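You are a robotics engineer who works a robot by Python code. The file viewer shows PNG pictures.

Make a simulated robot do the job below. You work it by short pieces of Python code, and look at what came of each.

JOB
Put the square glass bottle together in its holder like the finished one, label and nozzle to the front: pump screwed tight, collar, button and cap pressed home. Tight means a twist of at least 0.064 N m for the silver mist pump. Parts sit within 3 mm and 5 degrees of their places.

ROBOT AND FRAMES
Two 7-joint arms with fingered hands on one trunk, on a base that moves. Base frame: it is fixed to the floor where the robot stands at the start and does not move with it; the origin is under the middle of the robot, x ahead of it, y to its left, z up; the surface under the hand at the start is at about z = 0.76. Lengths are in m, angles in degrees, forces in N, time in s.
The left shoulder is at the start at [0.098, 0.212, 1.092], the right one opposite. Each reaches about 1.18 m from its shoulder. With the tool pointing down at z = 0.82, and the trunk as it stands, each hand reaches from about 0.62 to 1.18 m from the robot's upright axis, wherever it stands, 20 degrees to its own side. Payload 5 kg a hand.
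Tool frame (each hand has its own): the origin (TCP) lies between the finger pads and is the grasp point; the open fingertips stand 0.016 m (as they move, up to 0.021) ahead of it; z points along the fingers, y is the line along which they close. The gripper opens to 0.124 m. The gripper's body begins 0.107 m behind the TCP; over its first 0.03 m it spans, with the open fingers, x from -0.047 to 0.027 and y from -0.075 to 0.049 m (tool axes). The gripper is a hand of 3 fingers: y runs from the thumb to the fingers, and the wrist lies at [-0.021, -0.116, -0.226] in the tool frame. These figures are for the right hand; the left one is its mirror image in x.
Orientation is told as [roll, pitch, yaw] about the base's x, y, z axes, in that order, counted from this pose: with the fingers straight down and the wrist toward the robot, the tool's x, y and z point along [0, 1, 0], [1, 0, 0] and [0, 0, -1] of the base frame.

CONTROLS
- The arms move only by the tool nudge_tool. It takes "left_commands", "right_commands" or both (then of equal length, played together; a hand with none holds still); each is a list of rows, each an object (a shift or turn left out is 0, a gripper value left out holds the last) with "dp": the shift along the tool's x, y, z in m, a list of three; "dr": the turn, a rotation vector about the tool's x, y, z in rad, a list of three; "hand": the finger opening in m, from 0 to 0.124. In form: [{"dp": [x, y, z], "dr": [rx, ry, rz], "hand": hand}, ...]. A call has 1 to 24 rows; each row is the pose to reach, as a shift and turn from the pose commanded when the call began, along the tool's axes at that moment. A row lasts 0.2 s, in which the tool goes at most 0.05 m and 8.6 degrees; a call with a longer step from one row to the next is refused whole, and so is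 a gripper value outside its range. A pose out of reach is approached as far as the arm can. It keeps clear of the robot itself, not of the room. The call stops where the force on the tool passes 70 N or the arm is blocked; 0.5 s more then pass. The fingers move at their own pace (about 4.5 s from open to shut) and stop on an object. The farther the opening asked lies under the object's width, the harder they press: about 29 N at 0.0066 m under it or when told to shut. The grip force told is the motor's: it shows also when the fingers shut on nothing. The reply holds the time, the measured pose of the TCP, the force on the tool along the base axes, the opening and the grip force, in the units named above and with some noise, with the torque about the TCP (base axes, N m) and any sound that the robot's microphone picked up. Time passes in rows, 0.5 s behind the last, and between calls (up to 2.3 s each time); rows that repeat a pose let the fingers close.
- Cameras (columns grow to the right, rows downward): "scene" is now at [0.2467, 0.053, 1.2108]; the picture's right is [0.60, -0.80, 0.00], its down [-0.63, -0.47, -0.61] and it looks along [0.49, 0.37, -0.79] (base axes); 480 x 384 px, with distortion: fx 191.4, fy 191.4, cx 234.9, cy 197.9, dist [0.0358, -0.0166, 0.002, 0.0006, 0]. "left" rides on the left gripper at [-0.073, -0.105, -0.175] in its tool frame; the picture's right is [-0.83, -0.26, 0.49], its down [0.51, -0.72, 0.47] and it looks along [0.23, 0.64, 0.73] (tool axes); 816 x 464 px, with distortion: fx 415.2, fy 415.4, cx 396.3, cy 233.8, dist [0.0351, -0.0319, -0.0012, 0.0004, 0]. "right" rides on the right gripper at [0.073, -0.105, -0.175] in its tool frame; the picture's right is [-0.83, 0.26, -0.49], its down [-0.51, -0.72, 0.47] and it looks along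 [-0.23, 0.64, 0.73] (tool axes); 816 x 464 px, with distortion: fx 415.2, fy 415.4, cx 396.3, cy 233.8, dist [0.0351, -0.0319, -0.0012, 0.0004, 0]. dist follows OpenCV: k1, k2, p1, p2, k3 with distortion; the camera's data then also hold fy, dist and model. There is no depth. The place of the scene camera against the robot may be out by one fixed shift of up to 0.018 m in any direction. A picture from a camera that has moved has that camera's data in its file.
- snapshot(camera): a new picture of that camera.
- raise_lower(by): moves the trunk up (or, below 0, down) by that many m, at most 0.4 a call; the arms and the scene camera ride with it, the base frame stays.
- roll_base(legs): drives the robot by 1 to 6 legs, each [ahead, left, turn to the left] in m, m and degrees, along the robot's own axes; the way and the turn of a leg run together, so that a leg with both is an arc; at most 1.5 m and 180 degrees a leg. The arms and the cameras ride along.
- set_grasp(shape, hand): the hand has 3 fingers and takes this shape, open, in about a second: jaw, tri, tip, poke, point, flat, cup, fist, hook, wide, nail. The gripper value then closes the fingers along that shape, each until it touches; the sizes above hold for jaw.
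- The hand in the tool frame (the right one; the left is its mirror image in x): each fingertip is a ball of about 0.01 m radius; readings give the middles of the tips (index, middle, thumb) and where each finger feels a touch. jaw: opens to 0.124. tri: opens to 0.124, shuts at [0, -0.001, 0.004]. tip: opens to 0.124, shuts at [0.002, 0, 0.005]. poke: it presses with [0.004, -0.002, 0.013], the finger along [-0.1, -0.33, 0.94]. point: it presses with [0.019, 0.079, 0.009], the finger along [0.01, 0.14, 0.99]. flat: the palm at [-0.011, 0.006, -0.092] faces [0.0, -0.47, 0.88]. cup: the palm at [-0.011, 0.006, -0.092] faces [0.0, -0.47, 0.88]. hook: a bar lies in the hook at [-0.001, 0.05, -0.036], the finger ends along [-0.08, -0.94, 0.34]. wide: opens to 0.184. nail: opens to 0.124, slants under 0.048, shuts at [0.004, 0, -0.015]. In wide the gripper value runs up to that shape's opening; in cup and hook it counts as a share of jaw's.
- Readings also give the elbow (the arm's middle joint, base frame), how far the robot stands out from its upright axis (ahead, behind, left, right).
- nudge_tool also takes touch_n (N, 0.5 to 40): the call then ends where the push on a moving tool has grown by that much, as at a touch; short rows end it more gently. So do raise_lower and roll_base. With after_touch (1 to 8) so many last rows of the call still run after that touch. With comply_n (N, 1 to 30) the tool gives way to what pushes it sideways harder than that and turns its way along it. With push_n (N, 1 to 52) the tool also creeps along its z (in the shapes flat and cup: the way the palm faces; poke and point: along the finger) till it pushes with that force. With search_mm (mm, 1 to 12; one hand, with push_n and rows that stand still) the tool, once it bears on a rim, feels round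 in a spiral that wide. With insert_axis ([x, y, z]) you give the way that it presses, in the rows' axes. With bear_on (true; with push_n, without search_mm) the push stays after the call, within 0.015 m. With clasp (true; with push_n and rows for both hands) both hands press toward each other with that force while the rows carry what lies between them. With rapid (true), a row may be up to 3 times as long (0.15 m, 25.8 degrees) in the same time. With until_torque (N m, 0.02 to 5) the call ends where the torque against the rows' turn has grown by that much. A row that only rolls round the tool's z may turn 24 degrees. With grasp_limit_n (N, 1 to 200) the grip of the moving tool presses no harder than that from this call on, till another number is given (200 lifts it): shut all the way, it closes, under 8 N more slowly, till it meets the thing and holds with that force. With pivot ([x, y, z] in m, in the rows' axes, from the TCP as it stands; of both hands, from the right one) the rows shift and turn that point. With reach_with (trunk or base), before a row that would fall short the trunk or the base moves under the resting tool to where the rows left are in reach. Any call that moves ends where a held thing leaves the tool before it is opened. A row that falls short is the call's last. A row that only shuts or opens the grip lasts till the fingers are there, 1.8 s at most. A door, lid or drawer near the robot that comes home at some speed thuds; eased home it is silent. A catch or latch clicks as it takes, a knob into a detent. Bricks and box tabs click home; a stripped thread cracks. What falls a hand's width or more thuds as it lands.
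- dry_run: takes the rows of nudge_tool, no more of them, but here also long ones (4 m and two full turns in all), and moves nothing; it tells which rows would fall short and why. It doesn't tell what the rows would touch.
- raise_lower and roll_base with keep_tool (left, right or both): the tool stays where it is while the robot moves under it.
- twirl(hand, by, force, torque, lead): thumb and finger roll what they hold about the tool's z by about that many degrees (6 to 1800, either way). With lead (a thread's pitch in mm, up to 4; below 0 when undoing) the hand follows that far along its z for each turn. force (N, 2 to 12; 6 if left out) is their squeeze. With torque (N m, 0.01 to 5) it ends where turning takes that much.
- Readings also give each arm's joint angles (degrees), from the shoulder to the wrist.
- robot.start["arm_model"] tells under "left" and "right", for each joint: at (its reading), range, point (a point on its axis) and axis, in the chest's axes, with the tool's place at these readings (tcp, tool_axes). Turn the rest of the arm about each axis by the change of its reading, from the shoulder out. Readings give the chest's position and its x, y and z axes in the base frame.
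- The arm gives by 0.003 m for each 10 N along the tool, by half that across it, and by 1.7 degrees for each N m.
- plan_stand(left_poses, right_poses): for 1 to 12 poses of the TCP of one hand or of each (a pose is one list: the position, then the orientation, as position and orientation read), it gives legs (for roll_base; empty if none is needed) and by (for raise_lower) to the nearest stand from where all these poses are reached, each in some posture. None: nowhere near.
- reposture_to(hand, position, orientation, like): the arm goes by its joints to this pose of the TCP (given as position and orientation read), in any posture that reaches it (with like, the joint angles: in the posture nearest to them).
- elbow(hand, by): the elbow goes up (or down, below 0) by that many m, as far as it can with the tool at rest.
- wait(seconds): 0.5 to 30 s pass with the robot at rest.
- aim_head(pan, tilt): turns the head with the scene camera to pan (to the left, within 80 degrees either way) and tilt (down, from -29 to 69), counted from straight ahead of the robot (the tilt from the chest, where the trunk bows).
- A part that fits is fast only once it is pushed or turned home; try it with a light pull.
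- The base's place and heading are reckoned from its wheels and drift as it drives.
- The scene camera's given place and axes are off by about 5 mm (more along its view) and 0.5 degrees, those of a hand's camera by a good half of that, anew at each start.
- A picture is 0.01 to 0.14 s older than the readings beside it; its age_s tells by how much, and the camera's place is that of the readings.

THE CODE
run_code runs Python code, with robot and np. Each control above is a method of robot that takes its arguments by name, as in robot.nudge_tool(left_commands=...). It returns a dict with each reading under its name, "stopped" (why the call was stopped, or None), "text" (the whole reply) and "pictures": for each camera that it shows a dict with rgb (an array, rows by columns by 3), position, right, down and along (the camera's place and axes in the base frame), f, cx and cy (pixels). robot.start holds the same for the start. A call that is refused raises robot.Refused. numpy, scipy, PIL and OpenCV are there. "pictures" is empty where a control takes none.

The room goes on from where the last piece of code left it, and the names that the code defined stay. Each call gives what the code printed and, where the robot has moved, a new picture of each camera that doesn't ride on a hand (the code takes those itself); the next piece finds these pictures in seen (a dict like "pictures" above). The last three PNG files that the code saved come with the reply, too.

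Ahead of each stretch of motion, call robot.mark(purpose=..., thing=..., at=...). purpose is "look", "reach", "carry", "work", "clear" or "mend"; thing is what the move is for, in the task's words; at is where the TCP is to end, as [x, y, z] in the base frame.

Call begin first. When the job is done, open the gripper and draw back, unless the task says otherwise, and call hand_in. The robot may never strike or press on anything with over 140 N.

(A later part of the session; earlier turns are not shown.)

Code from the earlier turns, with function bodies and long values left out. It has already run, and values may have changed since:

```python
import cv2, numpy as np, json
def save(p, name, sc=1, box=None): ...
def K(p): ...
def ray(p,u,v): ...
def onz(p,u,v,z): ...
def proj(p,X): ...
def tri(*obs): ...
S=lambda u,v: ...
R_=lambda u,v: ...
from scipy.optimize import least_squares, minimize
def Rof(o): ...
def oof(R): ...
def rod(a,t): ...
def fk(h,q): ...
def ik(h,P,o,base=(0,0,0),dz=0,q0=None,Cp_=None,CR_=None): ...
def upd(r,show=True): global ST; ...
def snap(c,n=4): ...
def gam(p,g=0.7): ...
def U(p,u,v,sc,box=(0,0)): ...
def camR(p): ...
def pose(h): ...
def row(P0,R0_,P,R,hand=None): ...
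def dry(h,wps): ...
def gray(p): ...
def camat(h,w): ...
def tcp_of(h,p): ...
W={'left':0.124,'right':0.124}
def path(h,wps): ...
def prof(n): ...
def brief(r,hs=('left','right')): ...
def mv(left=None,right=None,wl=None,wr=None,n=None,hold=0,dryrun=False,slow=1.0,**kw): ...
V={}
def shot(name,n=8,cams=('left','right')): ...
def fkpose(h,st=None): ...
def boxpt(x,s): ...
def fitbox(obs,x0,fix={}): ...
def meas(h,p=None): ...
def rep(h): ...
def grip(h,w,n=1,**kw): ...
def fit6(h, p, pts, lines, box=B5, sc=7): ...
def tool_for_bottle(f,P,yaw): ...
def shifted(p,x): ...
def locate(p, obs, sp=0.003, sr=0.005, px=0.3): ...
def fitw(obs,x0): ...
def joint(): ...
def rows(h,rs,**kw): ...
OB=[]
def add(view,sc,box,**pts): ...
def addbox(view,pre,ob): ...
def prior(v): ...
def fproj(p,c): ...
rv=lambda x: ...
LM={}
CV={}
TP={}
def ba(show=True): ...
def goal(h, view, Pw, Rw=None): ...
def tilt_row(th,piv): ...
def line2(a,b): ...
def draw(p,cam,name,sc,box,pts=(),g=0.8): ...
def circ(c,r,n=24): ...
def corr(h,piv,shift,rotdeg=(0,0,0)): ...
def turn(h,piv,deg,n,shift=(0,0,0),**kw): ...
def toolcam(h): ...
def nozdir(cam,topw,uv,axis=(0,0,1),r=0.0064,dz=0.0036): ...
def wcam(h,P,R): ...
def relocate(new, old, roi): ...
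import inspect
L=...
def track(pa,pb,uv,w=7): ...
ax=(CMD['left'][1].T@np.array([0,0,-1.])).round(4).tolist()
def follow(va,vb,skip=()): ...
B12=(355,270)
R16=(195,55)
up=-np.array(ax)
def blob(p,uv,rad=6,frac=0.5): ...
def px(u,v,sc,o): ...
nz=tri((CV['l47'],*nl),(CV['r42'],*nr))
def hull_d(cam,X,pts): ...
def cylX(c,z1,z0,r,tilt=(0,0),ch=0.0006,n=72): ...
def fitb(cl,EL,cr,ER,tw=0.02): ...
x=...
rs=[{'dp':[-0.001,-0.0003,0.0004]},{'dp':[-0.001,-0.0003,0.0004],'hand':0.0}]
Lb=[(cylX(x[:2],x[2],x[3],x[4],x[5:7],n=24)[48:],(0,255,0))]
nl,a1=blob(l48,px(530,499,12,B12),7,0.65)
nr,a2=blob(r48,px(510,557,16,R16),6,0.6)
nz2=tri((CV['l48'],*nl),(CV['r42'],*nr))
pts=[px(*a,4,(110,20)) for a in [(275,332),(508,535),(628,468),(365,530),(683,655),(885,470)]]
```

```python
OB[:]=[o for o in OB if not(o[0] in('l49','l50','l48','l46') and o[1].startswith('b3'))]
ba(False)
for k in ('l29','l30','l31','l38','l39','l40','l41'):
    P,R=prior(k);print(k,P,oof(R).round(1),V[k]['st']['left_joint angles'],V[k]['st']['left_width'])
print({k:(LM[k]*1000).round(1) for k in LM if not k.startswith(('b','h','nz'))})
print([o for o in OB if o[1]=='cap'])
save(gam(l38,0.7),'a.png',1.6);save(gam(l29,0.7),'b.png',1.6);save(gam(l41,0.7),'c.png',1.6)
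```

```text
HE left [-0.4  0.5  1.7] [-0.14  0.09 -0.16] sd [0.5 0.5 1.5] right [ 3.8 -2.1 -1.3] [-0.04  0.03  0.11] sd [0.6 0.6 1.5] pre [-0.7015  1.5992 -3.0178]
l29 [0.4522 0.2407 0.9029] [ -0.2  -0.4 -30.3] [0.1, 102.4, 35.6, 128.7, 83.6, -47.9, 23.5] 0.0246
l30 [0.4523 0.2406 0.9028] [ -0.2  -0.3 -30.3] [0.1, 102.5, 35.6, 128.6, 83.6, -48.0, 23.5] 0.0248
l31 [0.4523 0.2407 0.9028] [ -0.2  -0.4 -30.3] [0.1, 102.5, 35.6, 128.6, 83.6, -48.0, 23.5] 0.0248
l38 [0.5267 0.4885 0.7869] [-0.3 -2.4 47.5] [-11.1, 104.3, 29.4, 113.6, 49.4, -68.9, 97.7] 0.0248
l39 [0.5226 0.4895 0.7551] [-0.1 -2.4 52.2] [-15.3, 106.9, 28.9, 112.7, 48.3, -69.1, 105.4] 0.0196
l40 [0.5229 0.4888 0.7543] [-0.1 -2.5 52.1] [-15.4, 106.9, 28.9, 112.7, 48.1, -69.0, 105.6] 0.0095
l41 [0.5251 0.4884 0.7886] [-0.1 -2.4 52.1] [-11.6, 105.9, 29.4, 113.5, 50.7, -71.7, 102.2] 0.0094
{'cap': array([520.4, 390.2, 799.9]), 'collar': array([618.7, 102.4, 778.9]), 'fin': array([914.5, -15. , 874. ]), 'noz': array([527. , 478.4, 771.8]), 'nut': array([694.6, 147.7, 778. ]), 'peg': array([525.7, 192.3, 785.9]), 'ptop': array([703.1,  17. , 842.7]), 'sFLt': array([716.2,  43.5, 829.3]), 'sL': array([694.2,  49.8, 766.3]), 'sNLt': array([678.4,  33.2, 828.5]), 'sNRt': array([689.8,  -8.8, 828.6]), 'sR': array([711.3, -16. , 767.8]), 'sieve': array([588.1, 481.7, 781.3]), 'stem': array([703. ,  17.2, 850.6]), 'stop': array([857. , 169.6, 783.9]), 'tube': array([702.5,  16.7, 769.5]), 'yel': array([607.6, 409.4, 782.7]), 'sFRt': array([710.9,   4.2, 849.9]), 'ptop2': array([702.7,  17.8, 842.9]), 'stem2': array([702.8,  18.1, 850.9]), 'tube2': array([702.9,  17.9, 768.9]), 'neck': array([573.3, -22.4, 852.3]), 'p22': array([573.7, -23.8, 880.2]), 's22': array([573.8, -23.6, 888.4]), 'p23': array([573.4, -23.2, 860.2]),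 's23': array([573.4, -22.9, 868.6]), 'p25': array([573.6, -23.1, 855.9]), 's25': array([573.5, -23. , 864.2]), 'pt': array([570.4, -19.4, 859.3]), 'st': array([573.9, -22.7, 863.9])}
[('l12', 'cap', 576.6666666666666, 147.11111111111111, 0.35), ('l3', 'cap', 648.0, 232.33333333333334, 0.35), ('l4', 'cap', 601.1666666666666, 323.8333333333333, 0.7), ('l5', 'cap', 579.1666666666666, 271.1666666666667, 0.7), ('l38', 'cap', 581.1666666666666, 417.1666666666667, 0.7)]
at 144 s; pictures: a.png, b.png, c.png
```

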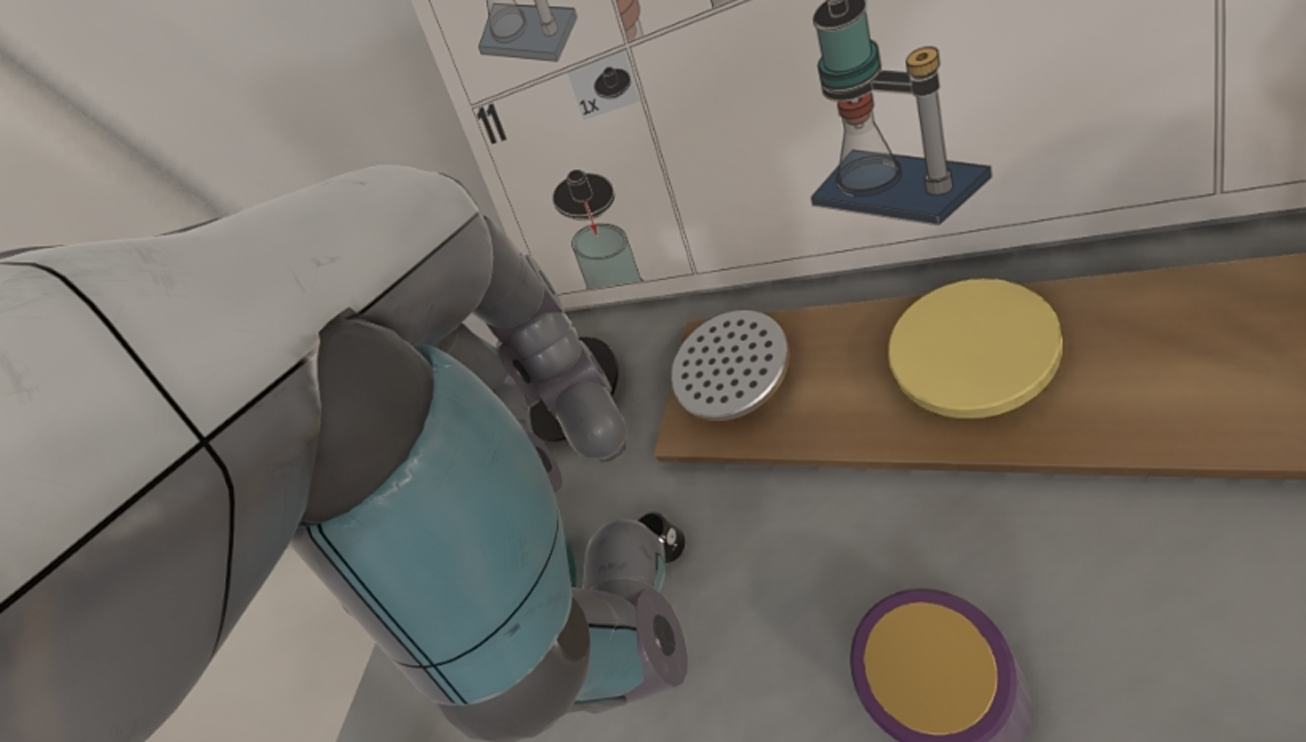

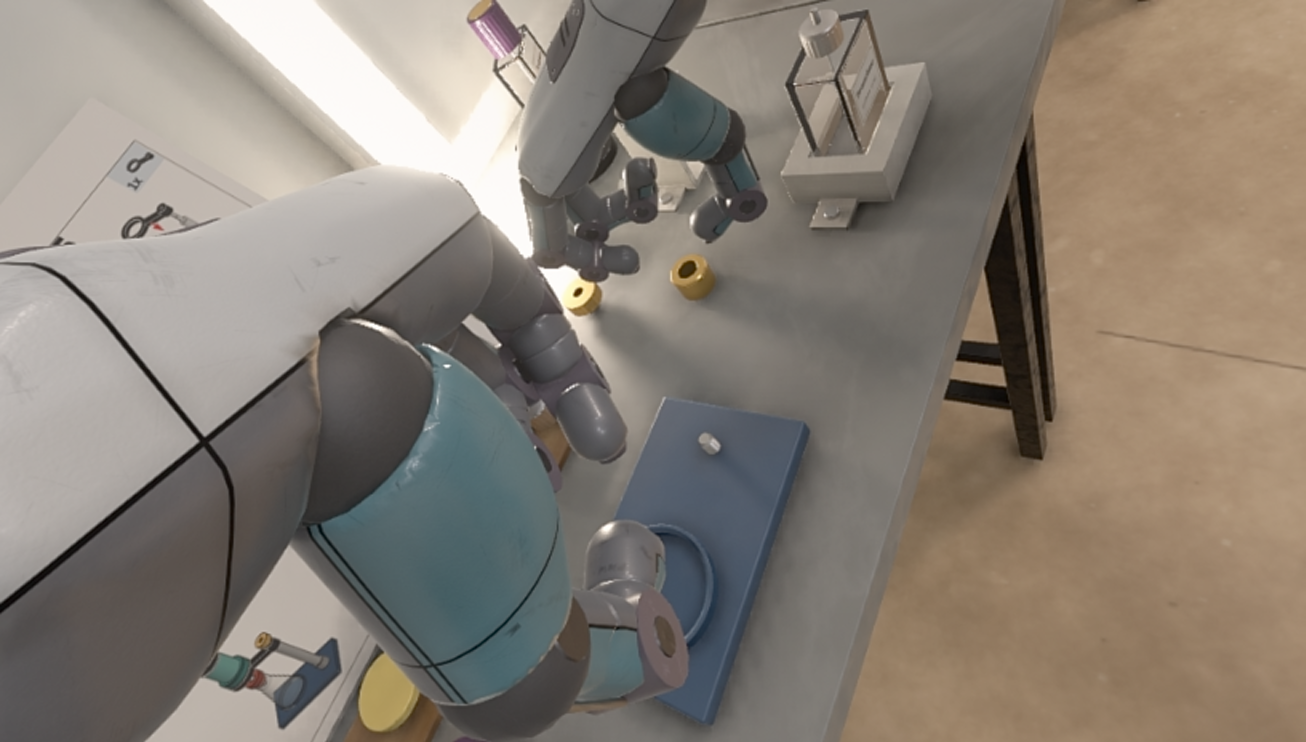

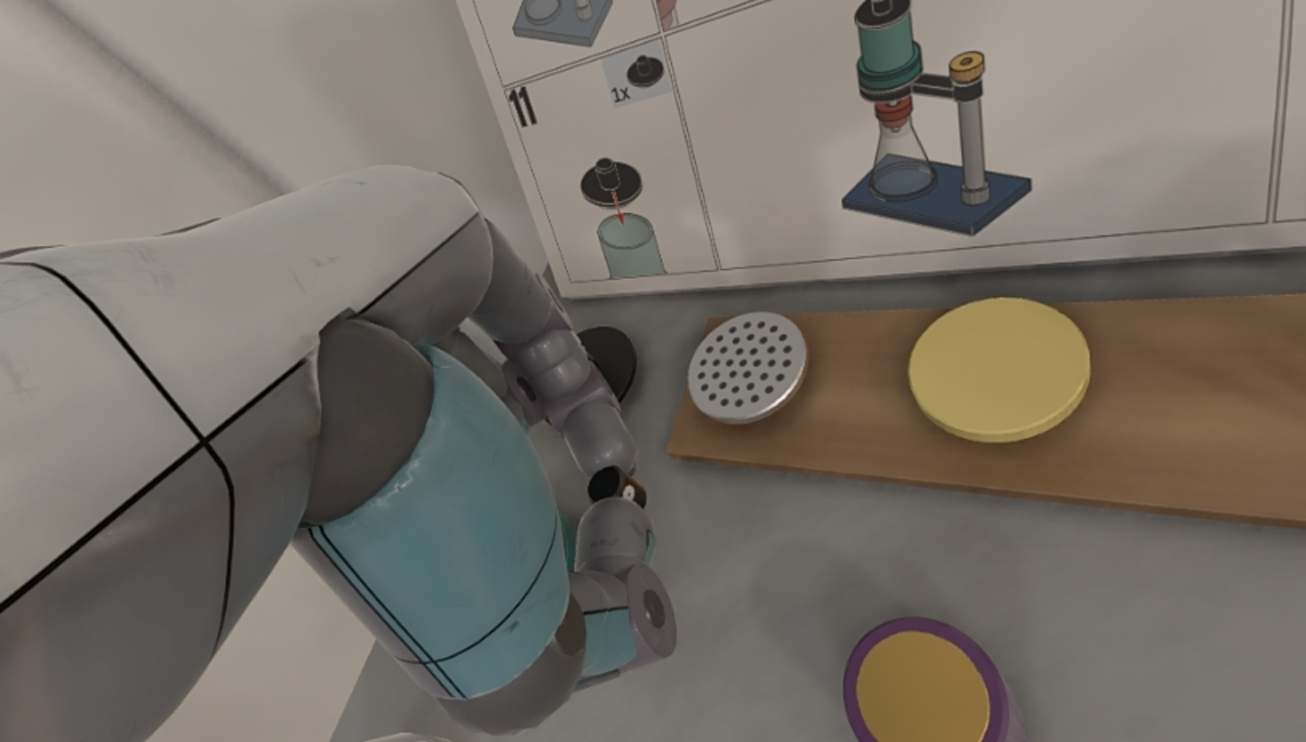

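```python
robot.mark(purpose='clear',thing='button',at=[0.577,-0.0198,0.885])
rs=[{'hand':0.018}]+[{'dp':(up*d).tolist(),'hand':0.044} for d in (0.005,0.014,0.024,0.030)]
r=rows('left',rs);W['left']=0.044
shot('51')
save(gam(l51,0.8),'c.png',5,(320,230,560,464))
draw(r51,CV['r42'],'a.png',16,(195,55,265,140),L[2:],0.5)
save(gam(r51,0.8),'b.png',6,(110,40,310,240))
```

```text
t 146.6 stopped: None
   left_position: [0.5771, -0.0183, 0.8847]
   left_orientation: [-0.5, -2.8, -36.6]
   left_force: [0.4, 0.3, -0.2]
   left_moment: [-0.01, -0.01, 0.02]
   left_width: 0.0428
   left_grip_force: 0.1
   left_shape: nail
   left_fingertips: [[-0.0025, 0.0311, -0.0139], [0.0125, -0.0035, -0.0573], [-0.0025, -0.0335, -0.0166]]
   left_joint angles: [-25.9, 139.1, 55.9, 113.0, 74.5, -36.6, 47.9]
   left_elbow: [0.281, 0.4363, 1.2559]
   left joints allow a turn about the tool's z of: [90.0, -60.0]
left meas [ 0.5769 -0.018   0.8851] [ -0.46  -2.81 -36.63] minus cmd [0. 0. 0.]
at 147 s; pictures: scene, c.png, a.png, b.png
```

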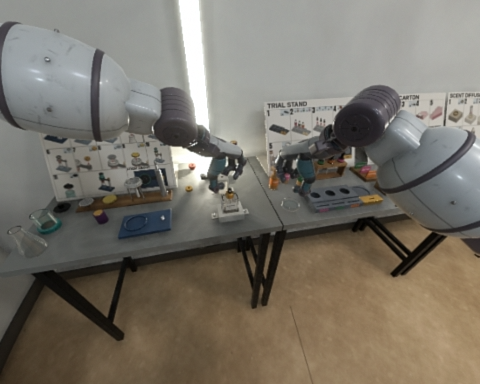

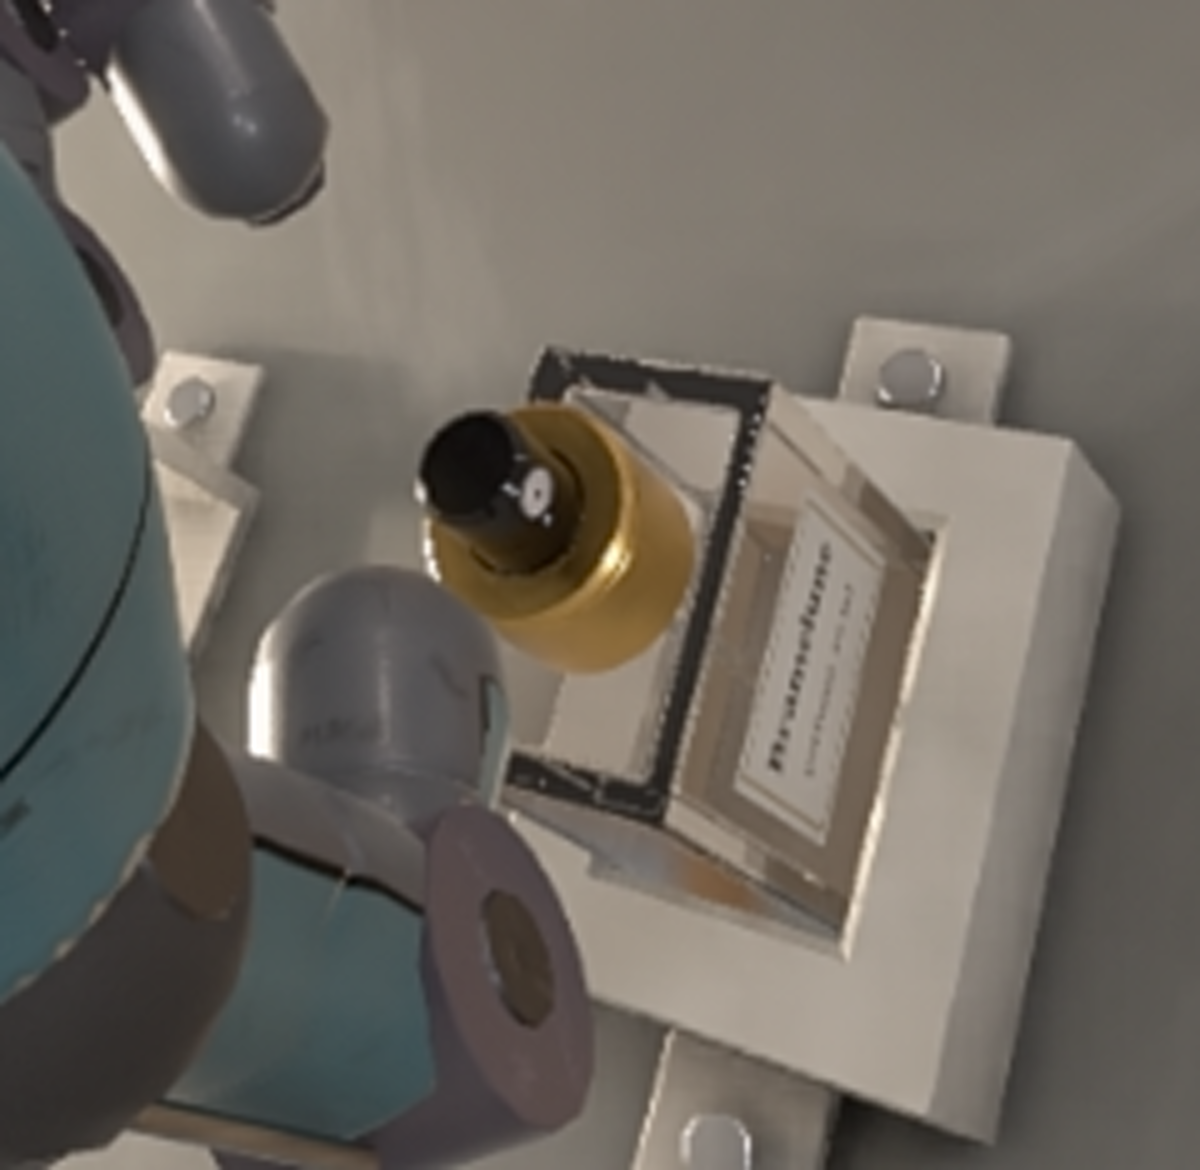

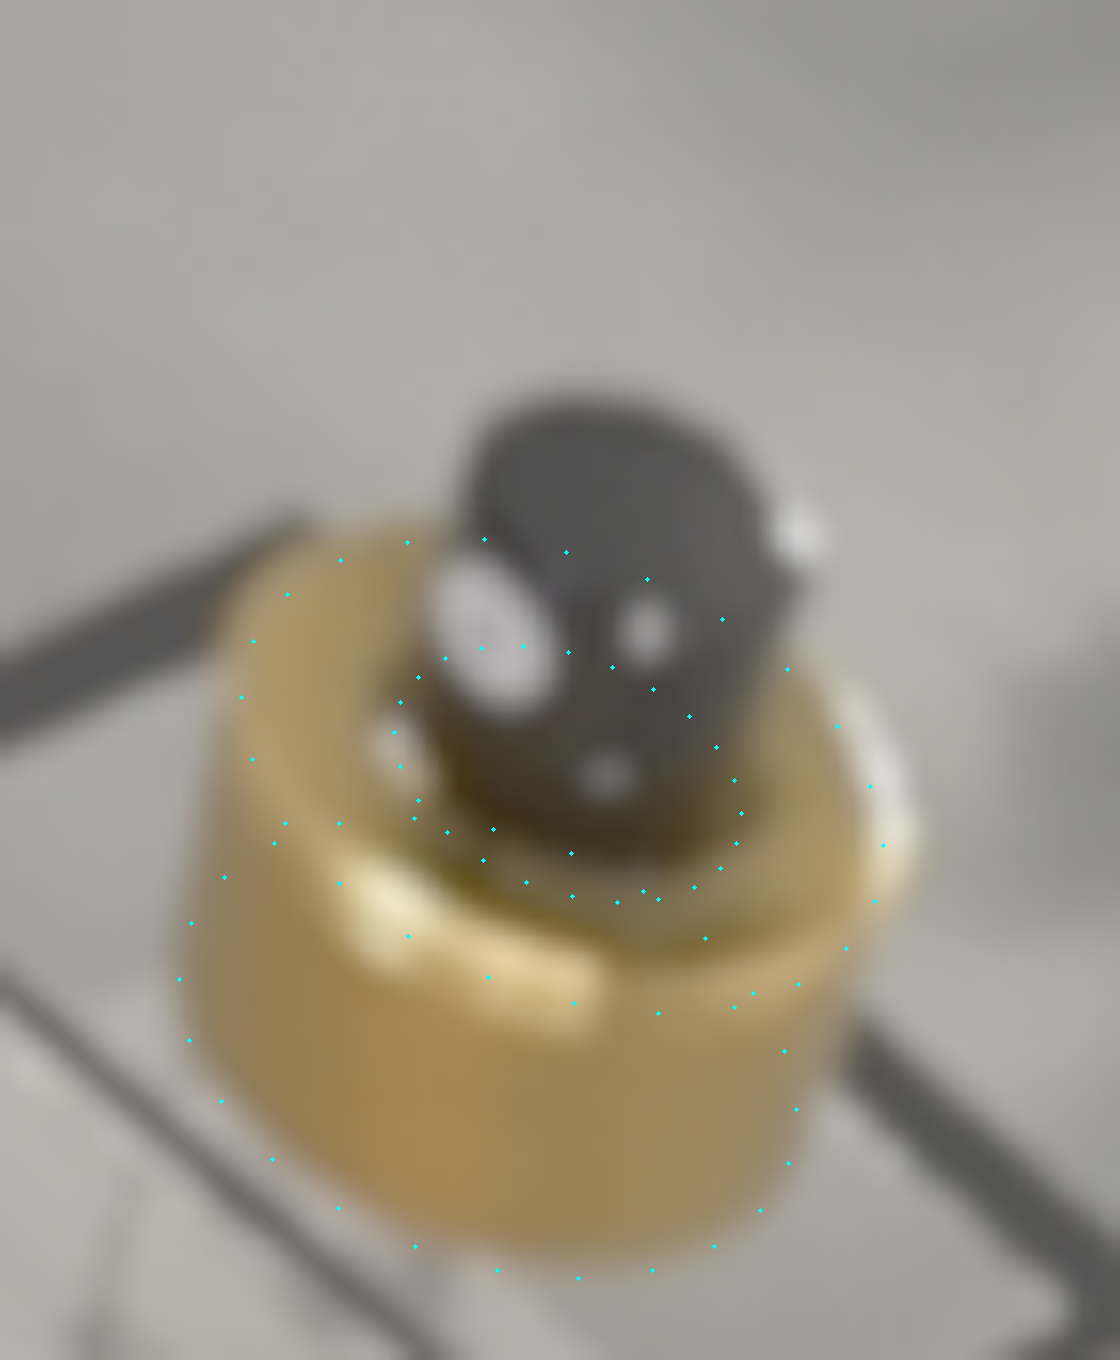

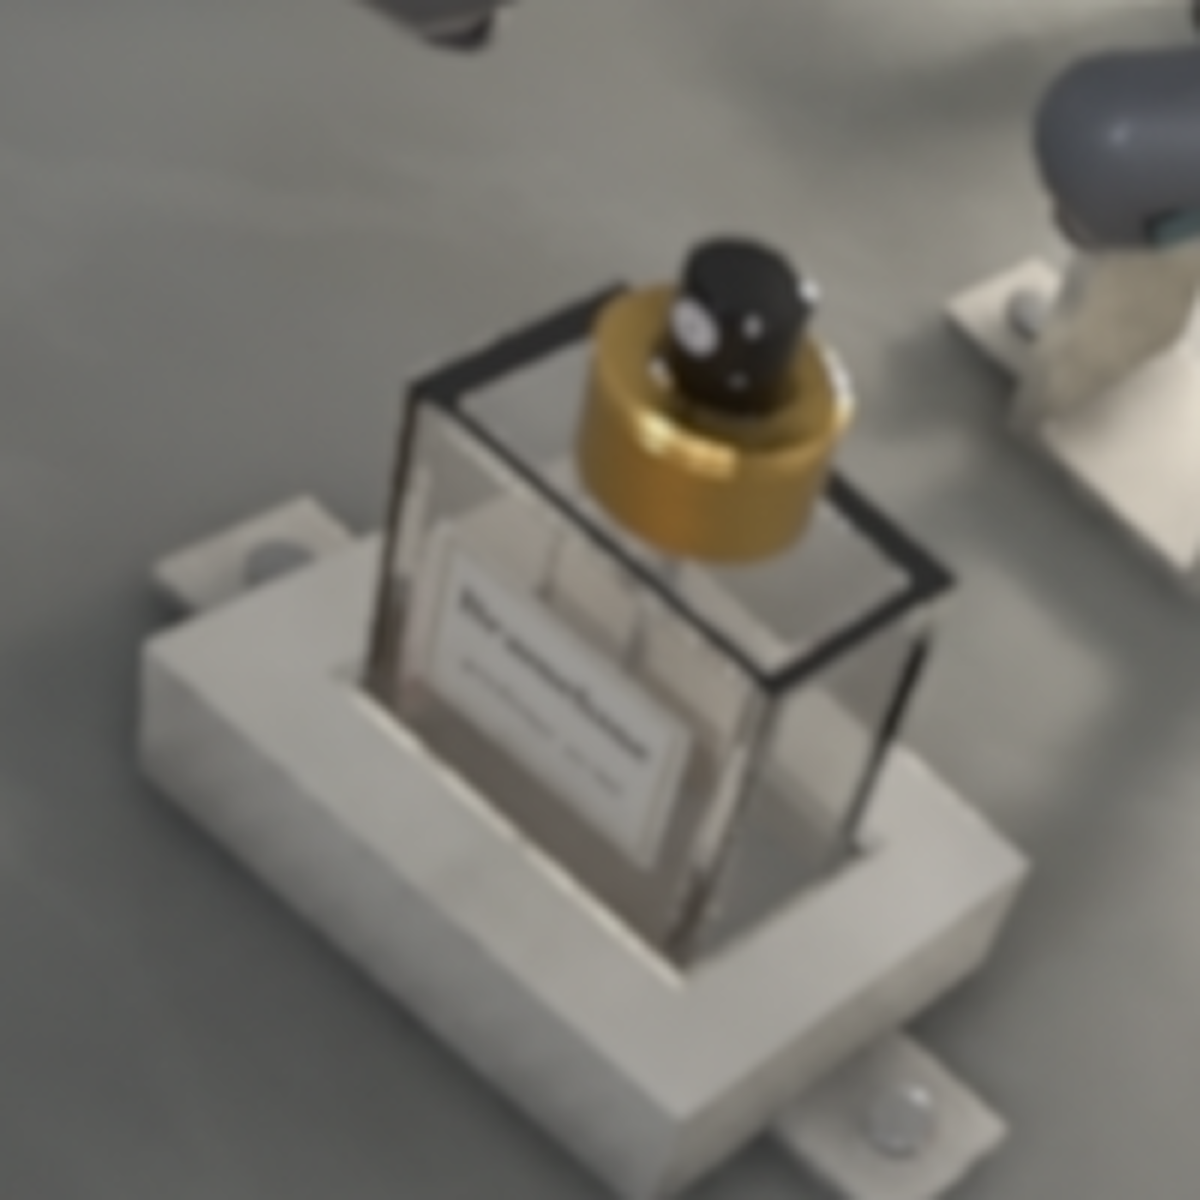

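```python
add('l51',5,(320,230),hNRt=(1072,439),hNRb=(1121,504),hNLt=(928,1118),hNLb=(994,1145),hR=(911,380),hL=(717,1146),b4NRt=(778,380),b4FRt=(546,343),b4NLt=(664,828))
add('r42',6,(110,40),b4NLt=(412,385),b4NRt=(771,694),b4FRt=(957,579))
ba(False);print(TP['l51'][0],oof(TP['l51'][1]))
print({k:(LM[k]*1000).round(1) for k in('b4NLt','b4NRt','b4FRt')})
d=LM['b4NLt']-LM['b4NRt'];print(np.degrees(np.arctan2(d[1],d[0]))-90)
save(gam(l51,0.5),'b.png',20,(395,303,450,358));save(gam(r51,0.5),'a.png',24,(212,72,256,116))
nl,a1=blob(l51,px(536,492,5,(320,230)),5,0.65);nr,a2=blob(r51,px(492,634,16,R16),6,0.6);print(nl,a1,nr,a2)
nz=tri((CV['l51'],*nl),(CV['r42'],*nr));print(nz)
```

```text
HE left [-0.4  0.6  1.7] [-0.12  0.09 -0.16] sd [0.5 0.5 1.5] right [ 3.8 -2.1 -1.3] [-0.06  0.02  0.1 ] sd [0.6 0.6 1.5] pre [-0.715   1.6415 -3.0571]
[ 0.5767 -0.018   0.8856] [ -0.5066  -2.7197 -36.6621]
{'b4NLt': array([552.2,  -2.6, 839.1]), 'b4NRt': array([565.2, -51.5, 841.7]), 'b4FRt': array([595. , -43.3, 842. ])}
14.89023270859667
[426.8008 328.0704] 36.734375 [225.1773  93.9913] 39.4375
(array([ 0.5672, -0.0243,  0.8688]), [0.0002, 0.0002])
at 147 s; pictures: b.png, a.png
```

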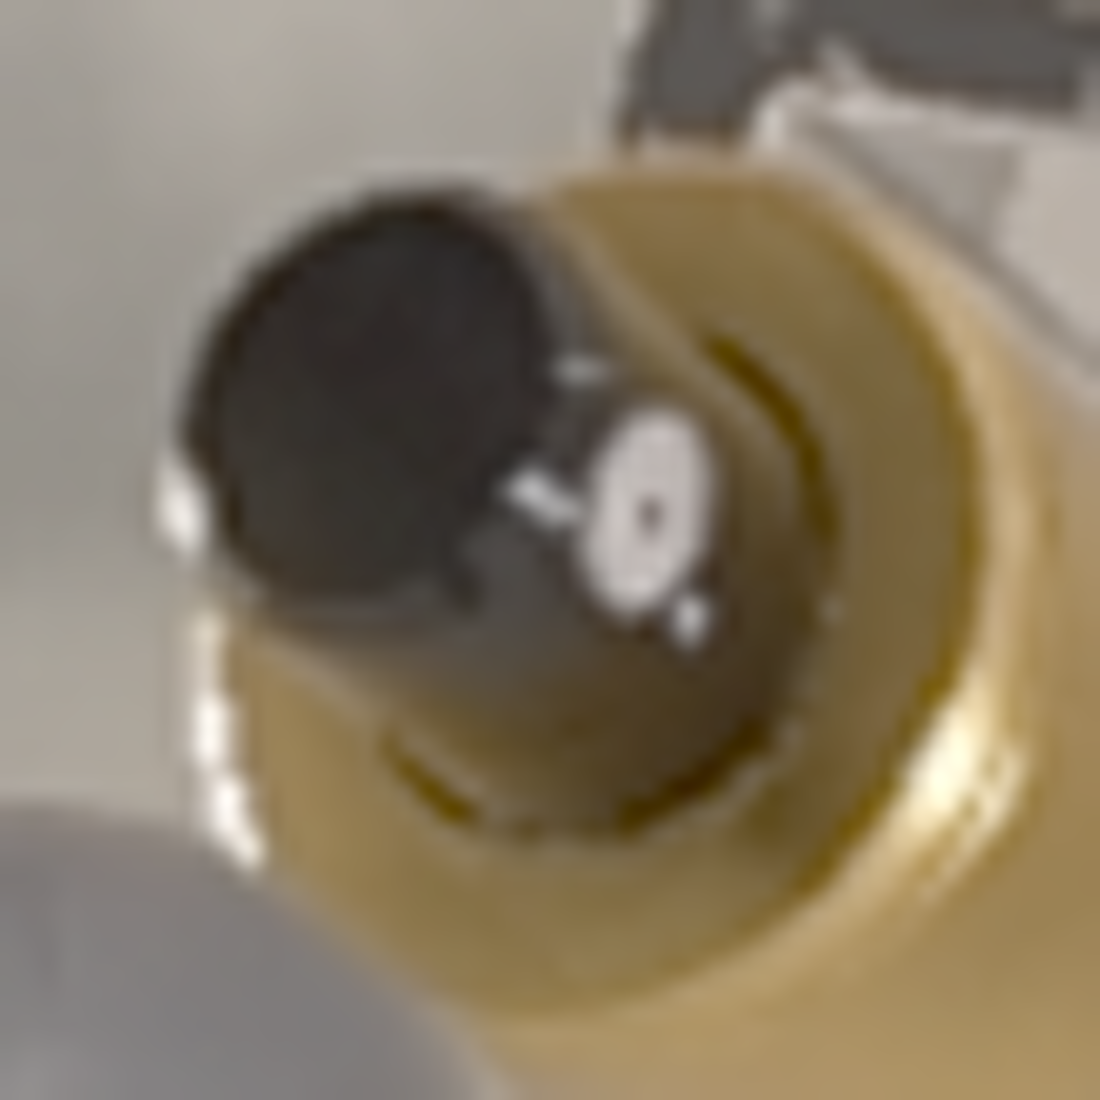

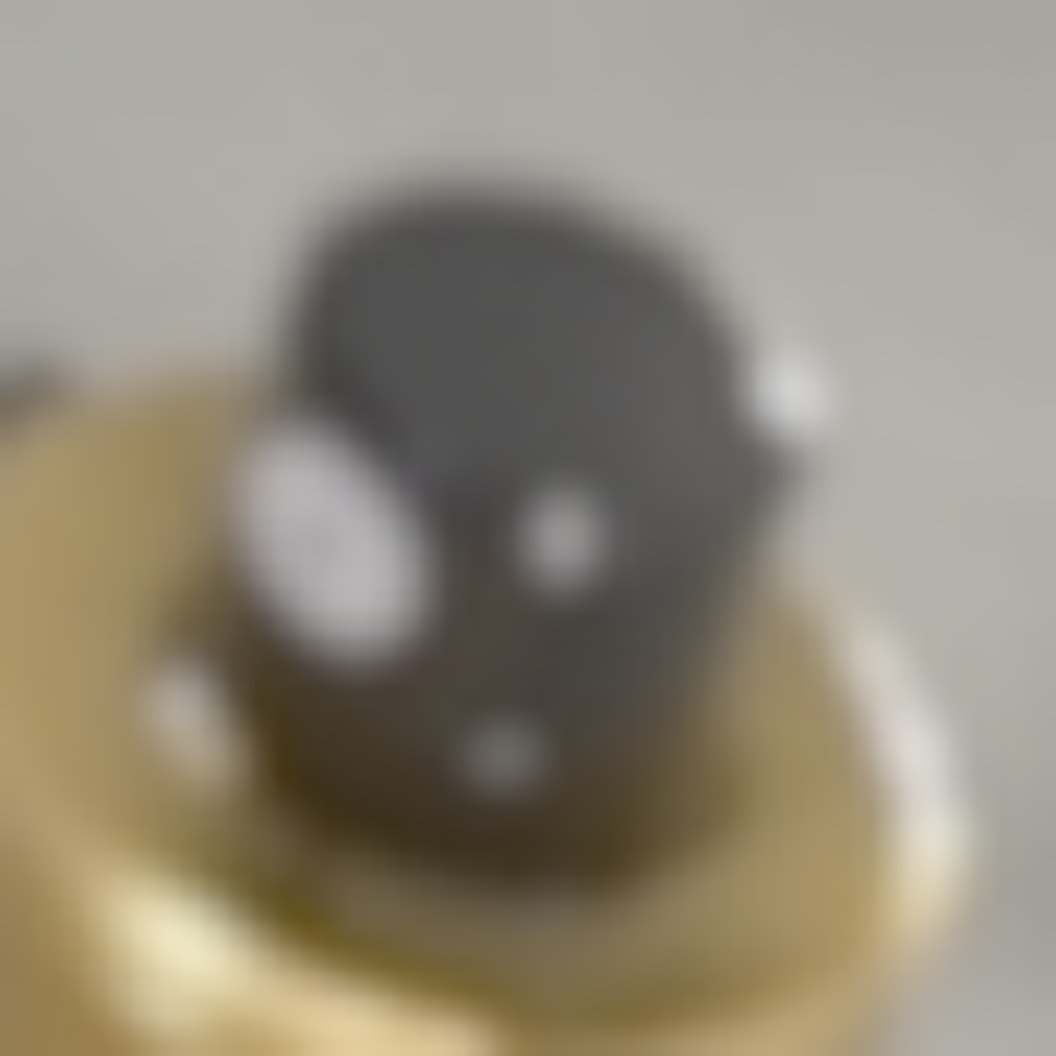

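```python
o=(395,303)
EL=np.array([px(*a,20,o) for a in [(178,440),(192,360),(232,285),(290,225),(360,190),(430,180),(490,190),(225,600),(270,640),(340,688),(600,270),(690,355)]])
ER=np.array([px(*a,24,(212,72)) for a in [(285,320),(305,245),(350,200),(420,180),(500,176),(590,190),(670,230),(725,290),(795,500),(765,570),(265,400),(400,865),(540,900),(630,880)]])
for tw in (0.002,0.05):
    s=fitb(CV['l51'],EL,CV['r42'],ER,tw);x=s.x;print((x[:5]*1000).round(2),np.degrees(x[5:]).round(1),s.cost)
    d=rv([x[5],x[6],0]).T@(nz[0]-x[:3]);print('nozzle',(d*1000).round(2),np.degrees(np.arctan2(d[1],d[0])))
    Q=rv([x[5],x[6],0])
    print(nozdir(CV['l51'],x[:3],nl,Q[:,2],0.0062,0.0042),nozdir(CV['r42'],x[:3],nr,Q[:,2],0.0062,0.0042))
# dish centre, left view alone
tw_=onz(*U(CV['l51'],375,403,20,o),0.873) if len(inspect.signature(onz).parameters)==4 else onz(U(CV['l51'],375,403,20,o),0.873)
print(tw_,nozdir(CV['l51'],tw_,nl,(0,0,1),0.0062,0.0042),nozdir(CV['l51'],tw_,px(649,514,20,o),(0,0,1),0.0064,0.0042))
def oz(c,u,v,sc,o,z):
    a=U(c,u,v,sc,o);return onz(*a,z) if len(inspect.signature(onz).parameters)==4 else onz(a,z)
for c,sc,o_,A,B in((CV['l51'],5,(320,230),(664,828),(778,380)),(CV['r42'],6,(110,40),(412,385),(771,694))):
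    d=oz(c,*A,sc,o_,0.841)-oz(c,*B,sc,o_,0.841);print('front edge',np.degrees(np.arctan2(d[1],d[0]))-90,np.linalg.norm(d))
XB=x.copy()
tick=np.array([x[:3]+[0.0063*np.cos(np.radians(a)),0.0063*np.sin(np.radians(a)),-0.0042] for a in (-175,-170,-165,-160,-155)])
draw(l51,CV['l51'],'b.png',20,(395,303,450,358),[(cylX(x[:2],x[2],x[3],x[4],x[5:7],n=24),(0,255,0)),(tick,(255,0,0))],0.5)
draw(r51,CV['r42'],'a.png',24,(212,72,256,116),[(cylX(x[:2],x[2],x[3],x[4],x[5:7],n=24),(0,255,0)),(tick,(255,0,0))],0.5)
```

```text
[573.67 -22.93 872.7  859.45   6.42] [0. 0.] 8.081653804274664
nozzle [-6.43 -1.39 -3.94] -167.81247702990566
(np.float64(-166.8), np.float64(4.1), np.float64(0.02)) (np.float64(-172.2), np.float64(4.71), np.float64(0.61))
[573.68 -22.97 872.68 859.42   6.43] [0.6 0.1] 7.951987789976088
nozzle [-6.43 -1.39 -3.91] -167.82552037409346
(np.float64(-166.8), np.float64(4.08), np.float64(0.03)) (np.float64(-172.2), np.float64(4.7), np.float64(0.58))
[ 0.5736 -0.023   0.873 ] (np.float64(-167.1), np.float64(4.32), np.float64(0.03)) (np.float64(-167.8), np.float64(4.23), np.float64(0.0))
front edge 16.26137233116117 0.051017292196372195
front edge 17.173796429344932 0.04918856905348174
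at 147 s; pictures: b.png, a.png
```

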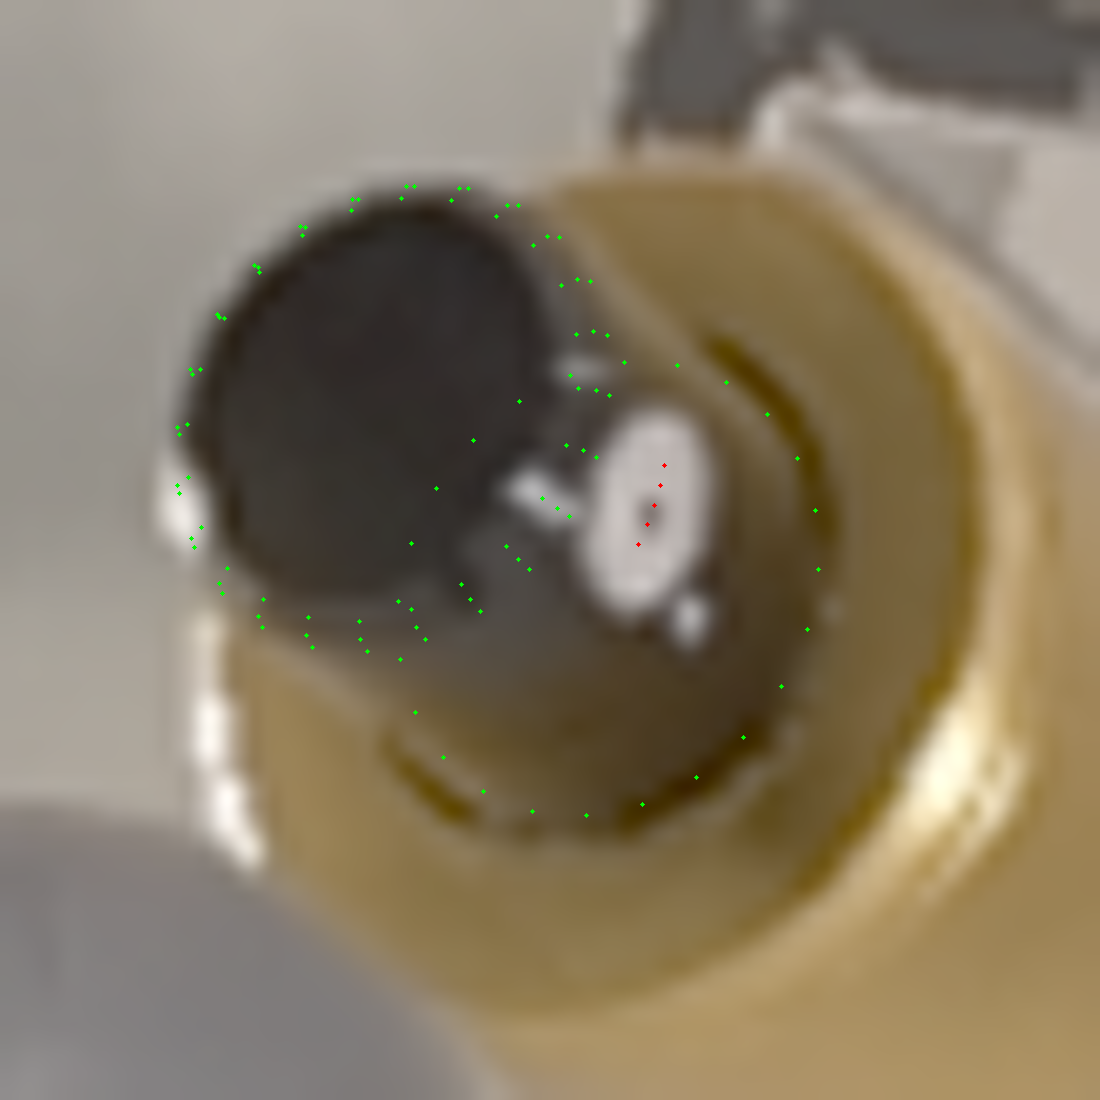

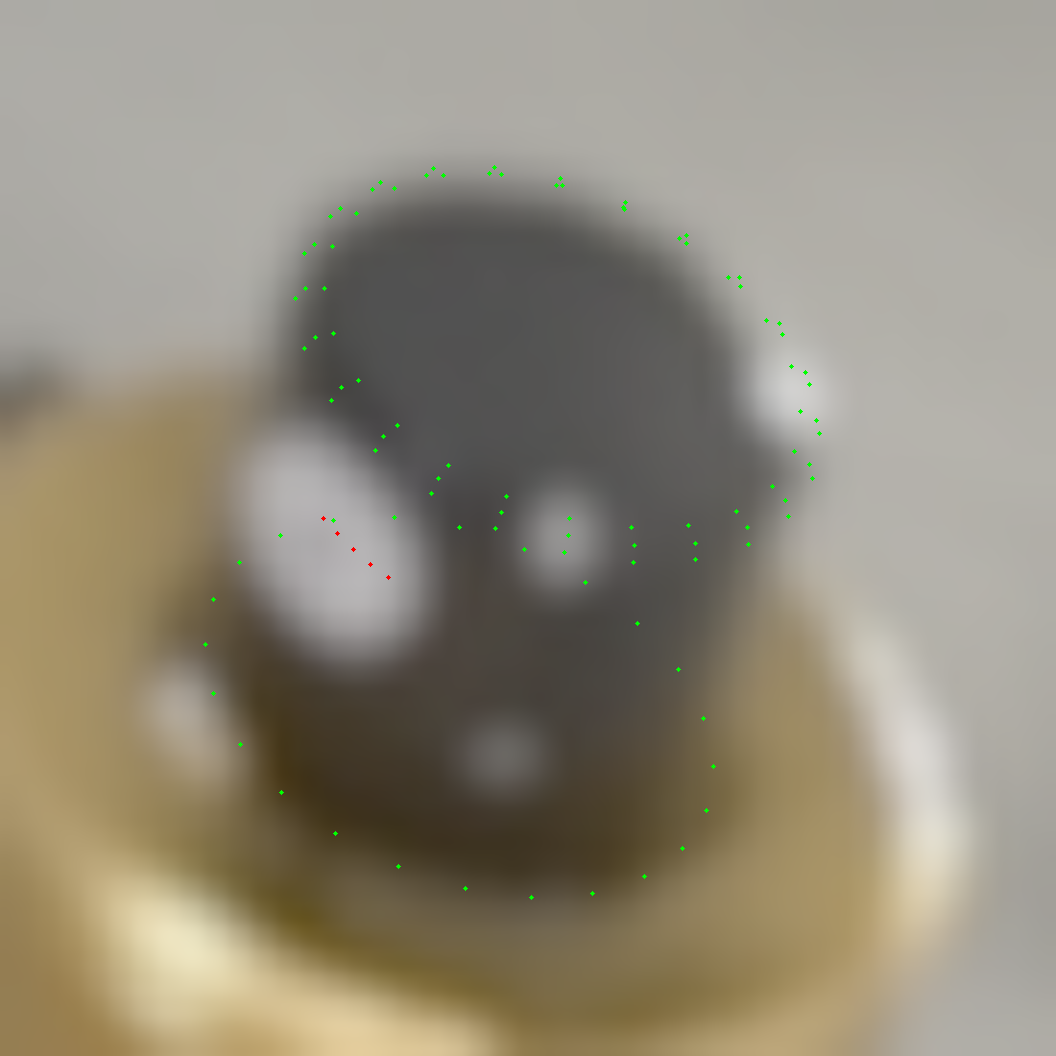

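```python
from scipy import ndimage as ni
def edge_pts(p,P0,N,half=2.0,ch=None,sign=0):
    im=np.asarray(p['rgb'],float);im=im.mean(2) if ch is None else im@np.array(ch)
    t=np.linspace(-half-1,half+1,int((2*half+2)*10)+1);out=[];st=[]
    co=ni.spline_filter(im)
    for a,n in zip(P0,N):
        q=a+t[:,None]*n;v=ni.map_coordinates(co,[q[:,1],q[:,0]],order=3,prefilter=False);g=np.gradient(v,t)
        g=np.abs(g) if sign==0 else g*sign
        m=np.abs(t)<=half;i=np.argmax(np.where(m,g,-1e9));w=np.clip(g-0.5*g[i],0,None)*(np.abs(t-t[i])<1.6)
        out.append(a+n*(w@t/max(w.sum(),1e-9)));st.append(g[i])
    return np.array(out),np.array(st)
def ring_edges(p,cam,c,r,angs,**k):
    a=np.radians(angs);X=np.array(c)+r*np.c_[np.cos(a),np.sin(a),0*a];X2=np.array(c)+r*np.c_[np.cos(a+.01),np.sin(a+.01),0*a]
    u=proj(cam,X);T=proj(cam,X2)-u;T/=np.linalg.norm(T,axis=1)[:,None];N=np.c_[T[:,1],-T[:,0]];N*=np.sign(((u-proj(cam,np.array(c))[0])*N).sum(1))[:,None]
    return edge_pts(p,u,N,**k)
def OZ(c,uv,z): return onz(c,uv[0],uv[1],z) if len(inspect.signature(onz).parameters)==4 else onz((c,uv[0],uv[1]),z)
def fitcirc(X):
    s=least_squares(lambda x:(np.hypot(*(X[:,:2]-x[:2]).T)-x[2])*1e4,[*X[:,:2].mean(0),0.006],x_scale=1e-3,loss='soft_l1');return s.x,np.std(s.fun)/10
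cam=CV['l51'];az=np.degrees(np.arctan2(*(cam['position']-XB[:3])[[1,0]]));print('cam az',az,'right cam az',np.degrees(np.arctan2(*(CV['r42']['position']-XB[:3])[[1,0]])))
lat=np.array([-np.sin(np.radians(az)),np.cos(np.radians(az))])
allp=[]
for nm,z,rr,angs,kw in (('top outline',0.8723,0.0063,np.r_[np.arange(az+100,az+215,5)],dict(sign=1)),
                        ('top outline+',0.8723,0.0063,np.r_[np.arange(az+100,az+215,5),az+250,az+255,az+260],dict(sign=1)),
                        ('hole',0.859,0.0068,np.arange(az-85,az+86,5),dict(sign=1,half=1.5,ch=(.6,.4,0))),
                        ('collar bottom',0.8415,0.0122,np.arange(az-85,az+86,4),dict(sign=-1,ch=(1,0,-1.2))),
                        ('collar top flat',0.859,0.0108,np.arange(az-75,az+76,4),dict(sign=1,half=1.8))):
    e,st=ring_edges(l51,cam,[XB[0],XB[1],z],rr,angs,**kw);X=np.array([OZ(cam,u,z) for u in e]);c,sd=fitcirc(X);allp.append(X)
    print(nm,(c*1000).round(2),'sd',round(sd,2),'lateral',round((c[:2]-XB[:2])@lat*1000,2))
for fr in (0.4,0.5,0.65,0.8):
    n_,a_=blob(l51,nl,5,fr);print(fr,n_,a_,'lateral',((OZ(cam,n_,0.8686)[:2]-XB[:2])@lat*1000).round(2))
draw(l51,cam,'b.png',14,(395,300,470,375),[(X,(0,255,0)) for X in allp],0.6)
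def line_dir(p,cam,A,B,z,sign,off=0,n=40):
    A=np.array(A);B=np.array(B);T=(B-A)/np.linalg.norm(B-A);N=np.array([T[1],-T[0]])
    e,st=edge_pts(p,A+np.linspace(.08,.92,n)[:,None]*(B-A)+off*N,[N]*n,sign=sign,half=2)
    X=np.array([OZ(cam,u,z) for u in e])[:,:2];m=X.mean(0);d=X[0]-X[-1]
    s=least_squares(lambda x:((X-m)@[np.cos(x[0]),np.sin(x[0])]-x[1])*1e4,[np.arctan2(d[1],d[0])-np.pi/2,0],loss='cauchy');return round(np.degrees(s.x[0]),2),round(np.std(s.fun)/10,2),round(st.mean())
A9=(320,230)
print('front outer',line_dir(l51,cam,px(664,828,5,A9),px(778,380,5,A9),0.841,-1))
print('front inner',line_dir(l51,cam,px(645,785,5,A9),px(742,408,5,A9),0.841,1))
print('right outer',line_dir(l51,cam,px(546,343,5,A9),px(778,380,5,A9),0.841,1))
print('holder bottom',line_dir(l51,cam,px(994,1145,5,A9),px(1121,504,5,A9),0.761,0))
print('holder top',line_dir(l51,cam,px(928,1118,5,A9),px(1072,439,5,A9),0.787,0))
print('label bottom',line_dir(l51,cam,px(826,845,5,A9),px(886,555,5,A9),0.795,0))
print('R front outer',line_dir(r51,CV['r42'],px(425,400,6,(110,40)),px(765,692,6,(110,40)),0.841,-1))
```

```text
cam az 173.6554160640177 right cam az -130.99825332762018
top outline [573.49 -22.86   6.57] sd 0.05 lateral -0.1
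top outline+ [573.93 -23.15   6.11] sd 0.1 lateral 0.14
hole [574.49 -22.81   7.54] sd 0.13 lateral -0.25
collar bottom [574.21 -22.78  12.56] sd 0.08 lateral -0.25
collar top flat [574.58 -22.75  12.01] sd 0.06 lateral -0.32
0.4 [426.5599 328.0441] 49.140625 lateral 1.97
0.5 [426.803  328.0499] 42.21875 lateral 2.04
0.65 [426.8008 328.0704] 36.734375 lateral 2.03
0.8 [426.7868 328.0968] 30.9375 lateral 2.02
front outer (np.float64(16.54), np.float64(0.17), 62)
front inner (np.float64(16.64), np.float64(0.1), 55)
right outer (np.float64(-74.38), np.float64(0.17), 67)
holder bottom (np.float64(15.06), np.float64(0.08), 33)
holder top (np.float64(15.04), np.float64(0.09), 25)
label bottom (np.float64(16.39), np.float64(0.24), 33)
R front outer (np.float64(16.84), np.float64(0.06), 37)
at 147 s; pictures: b.png
```

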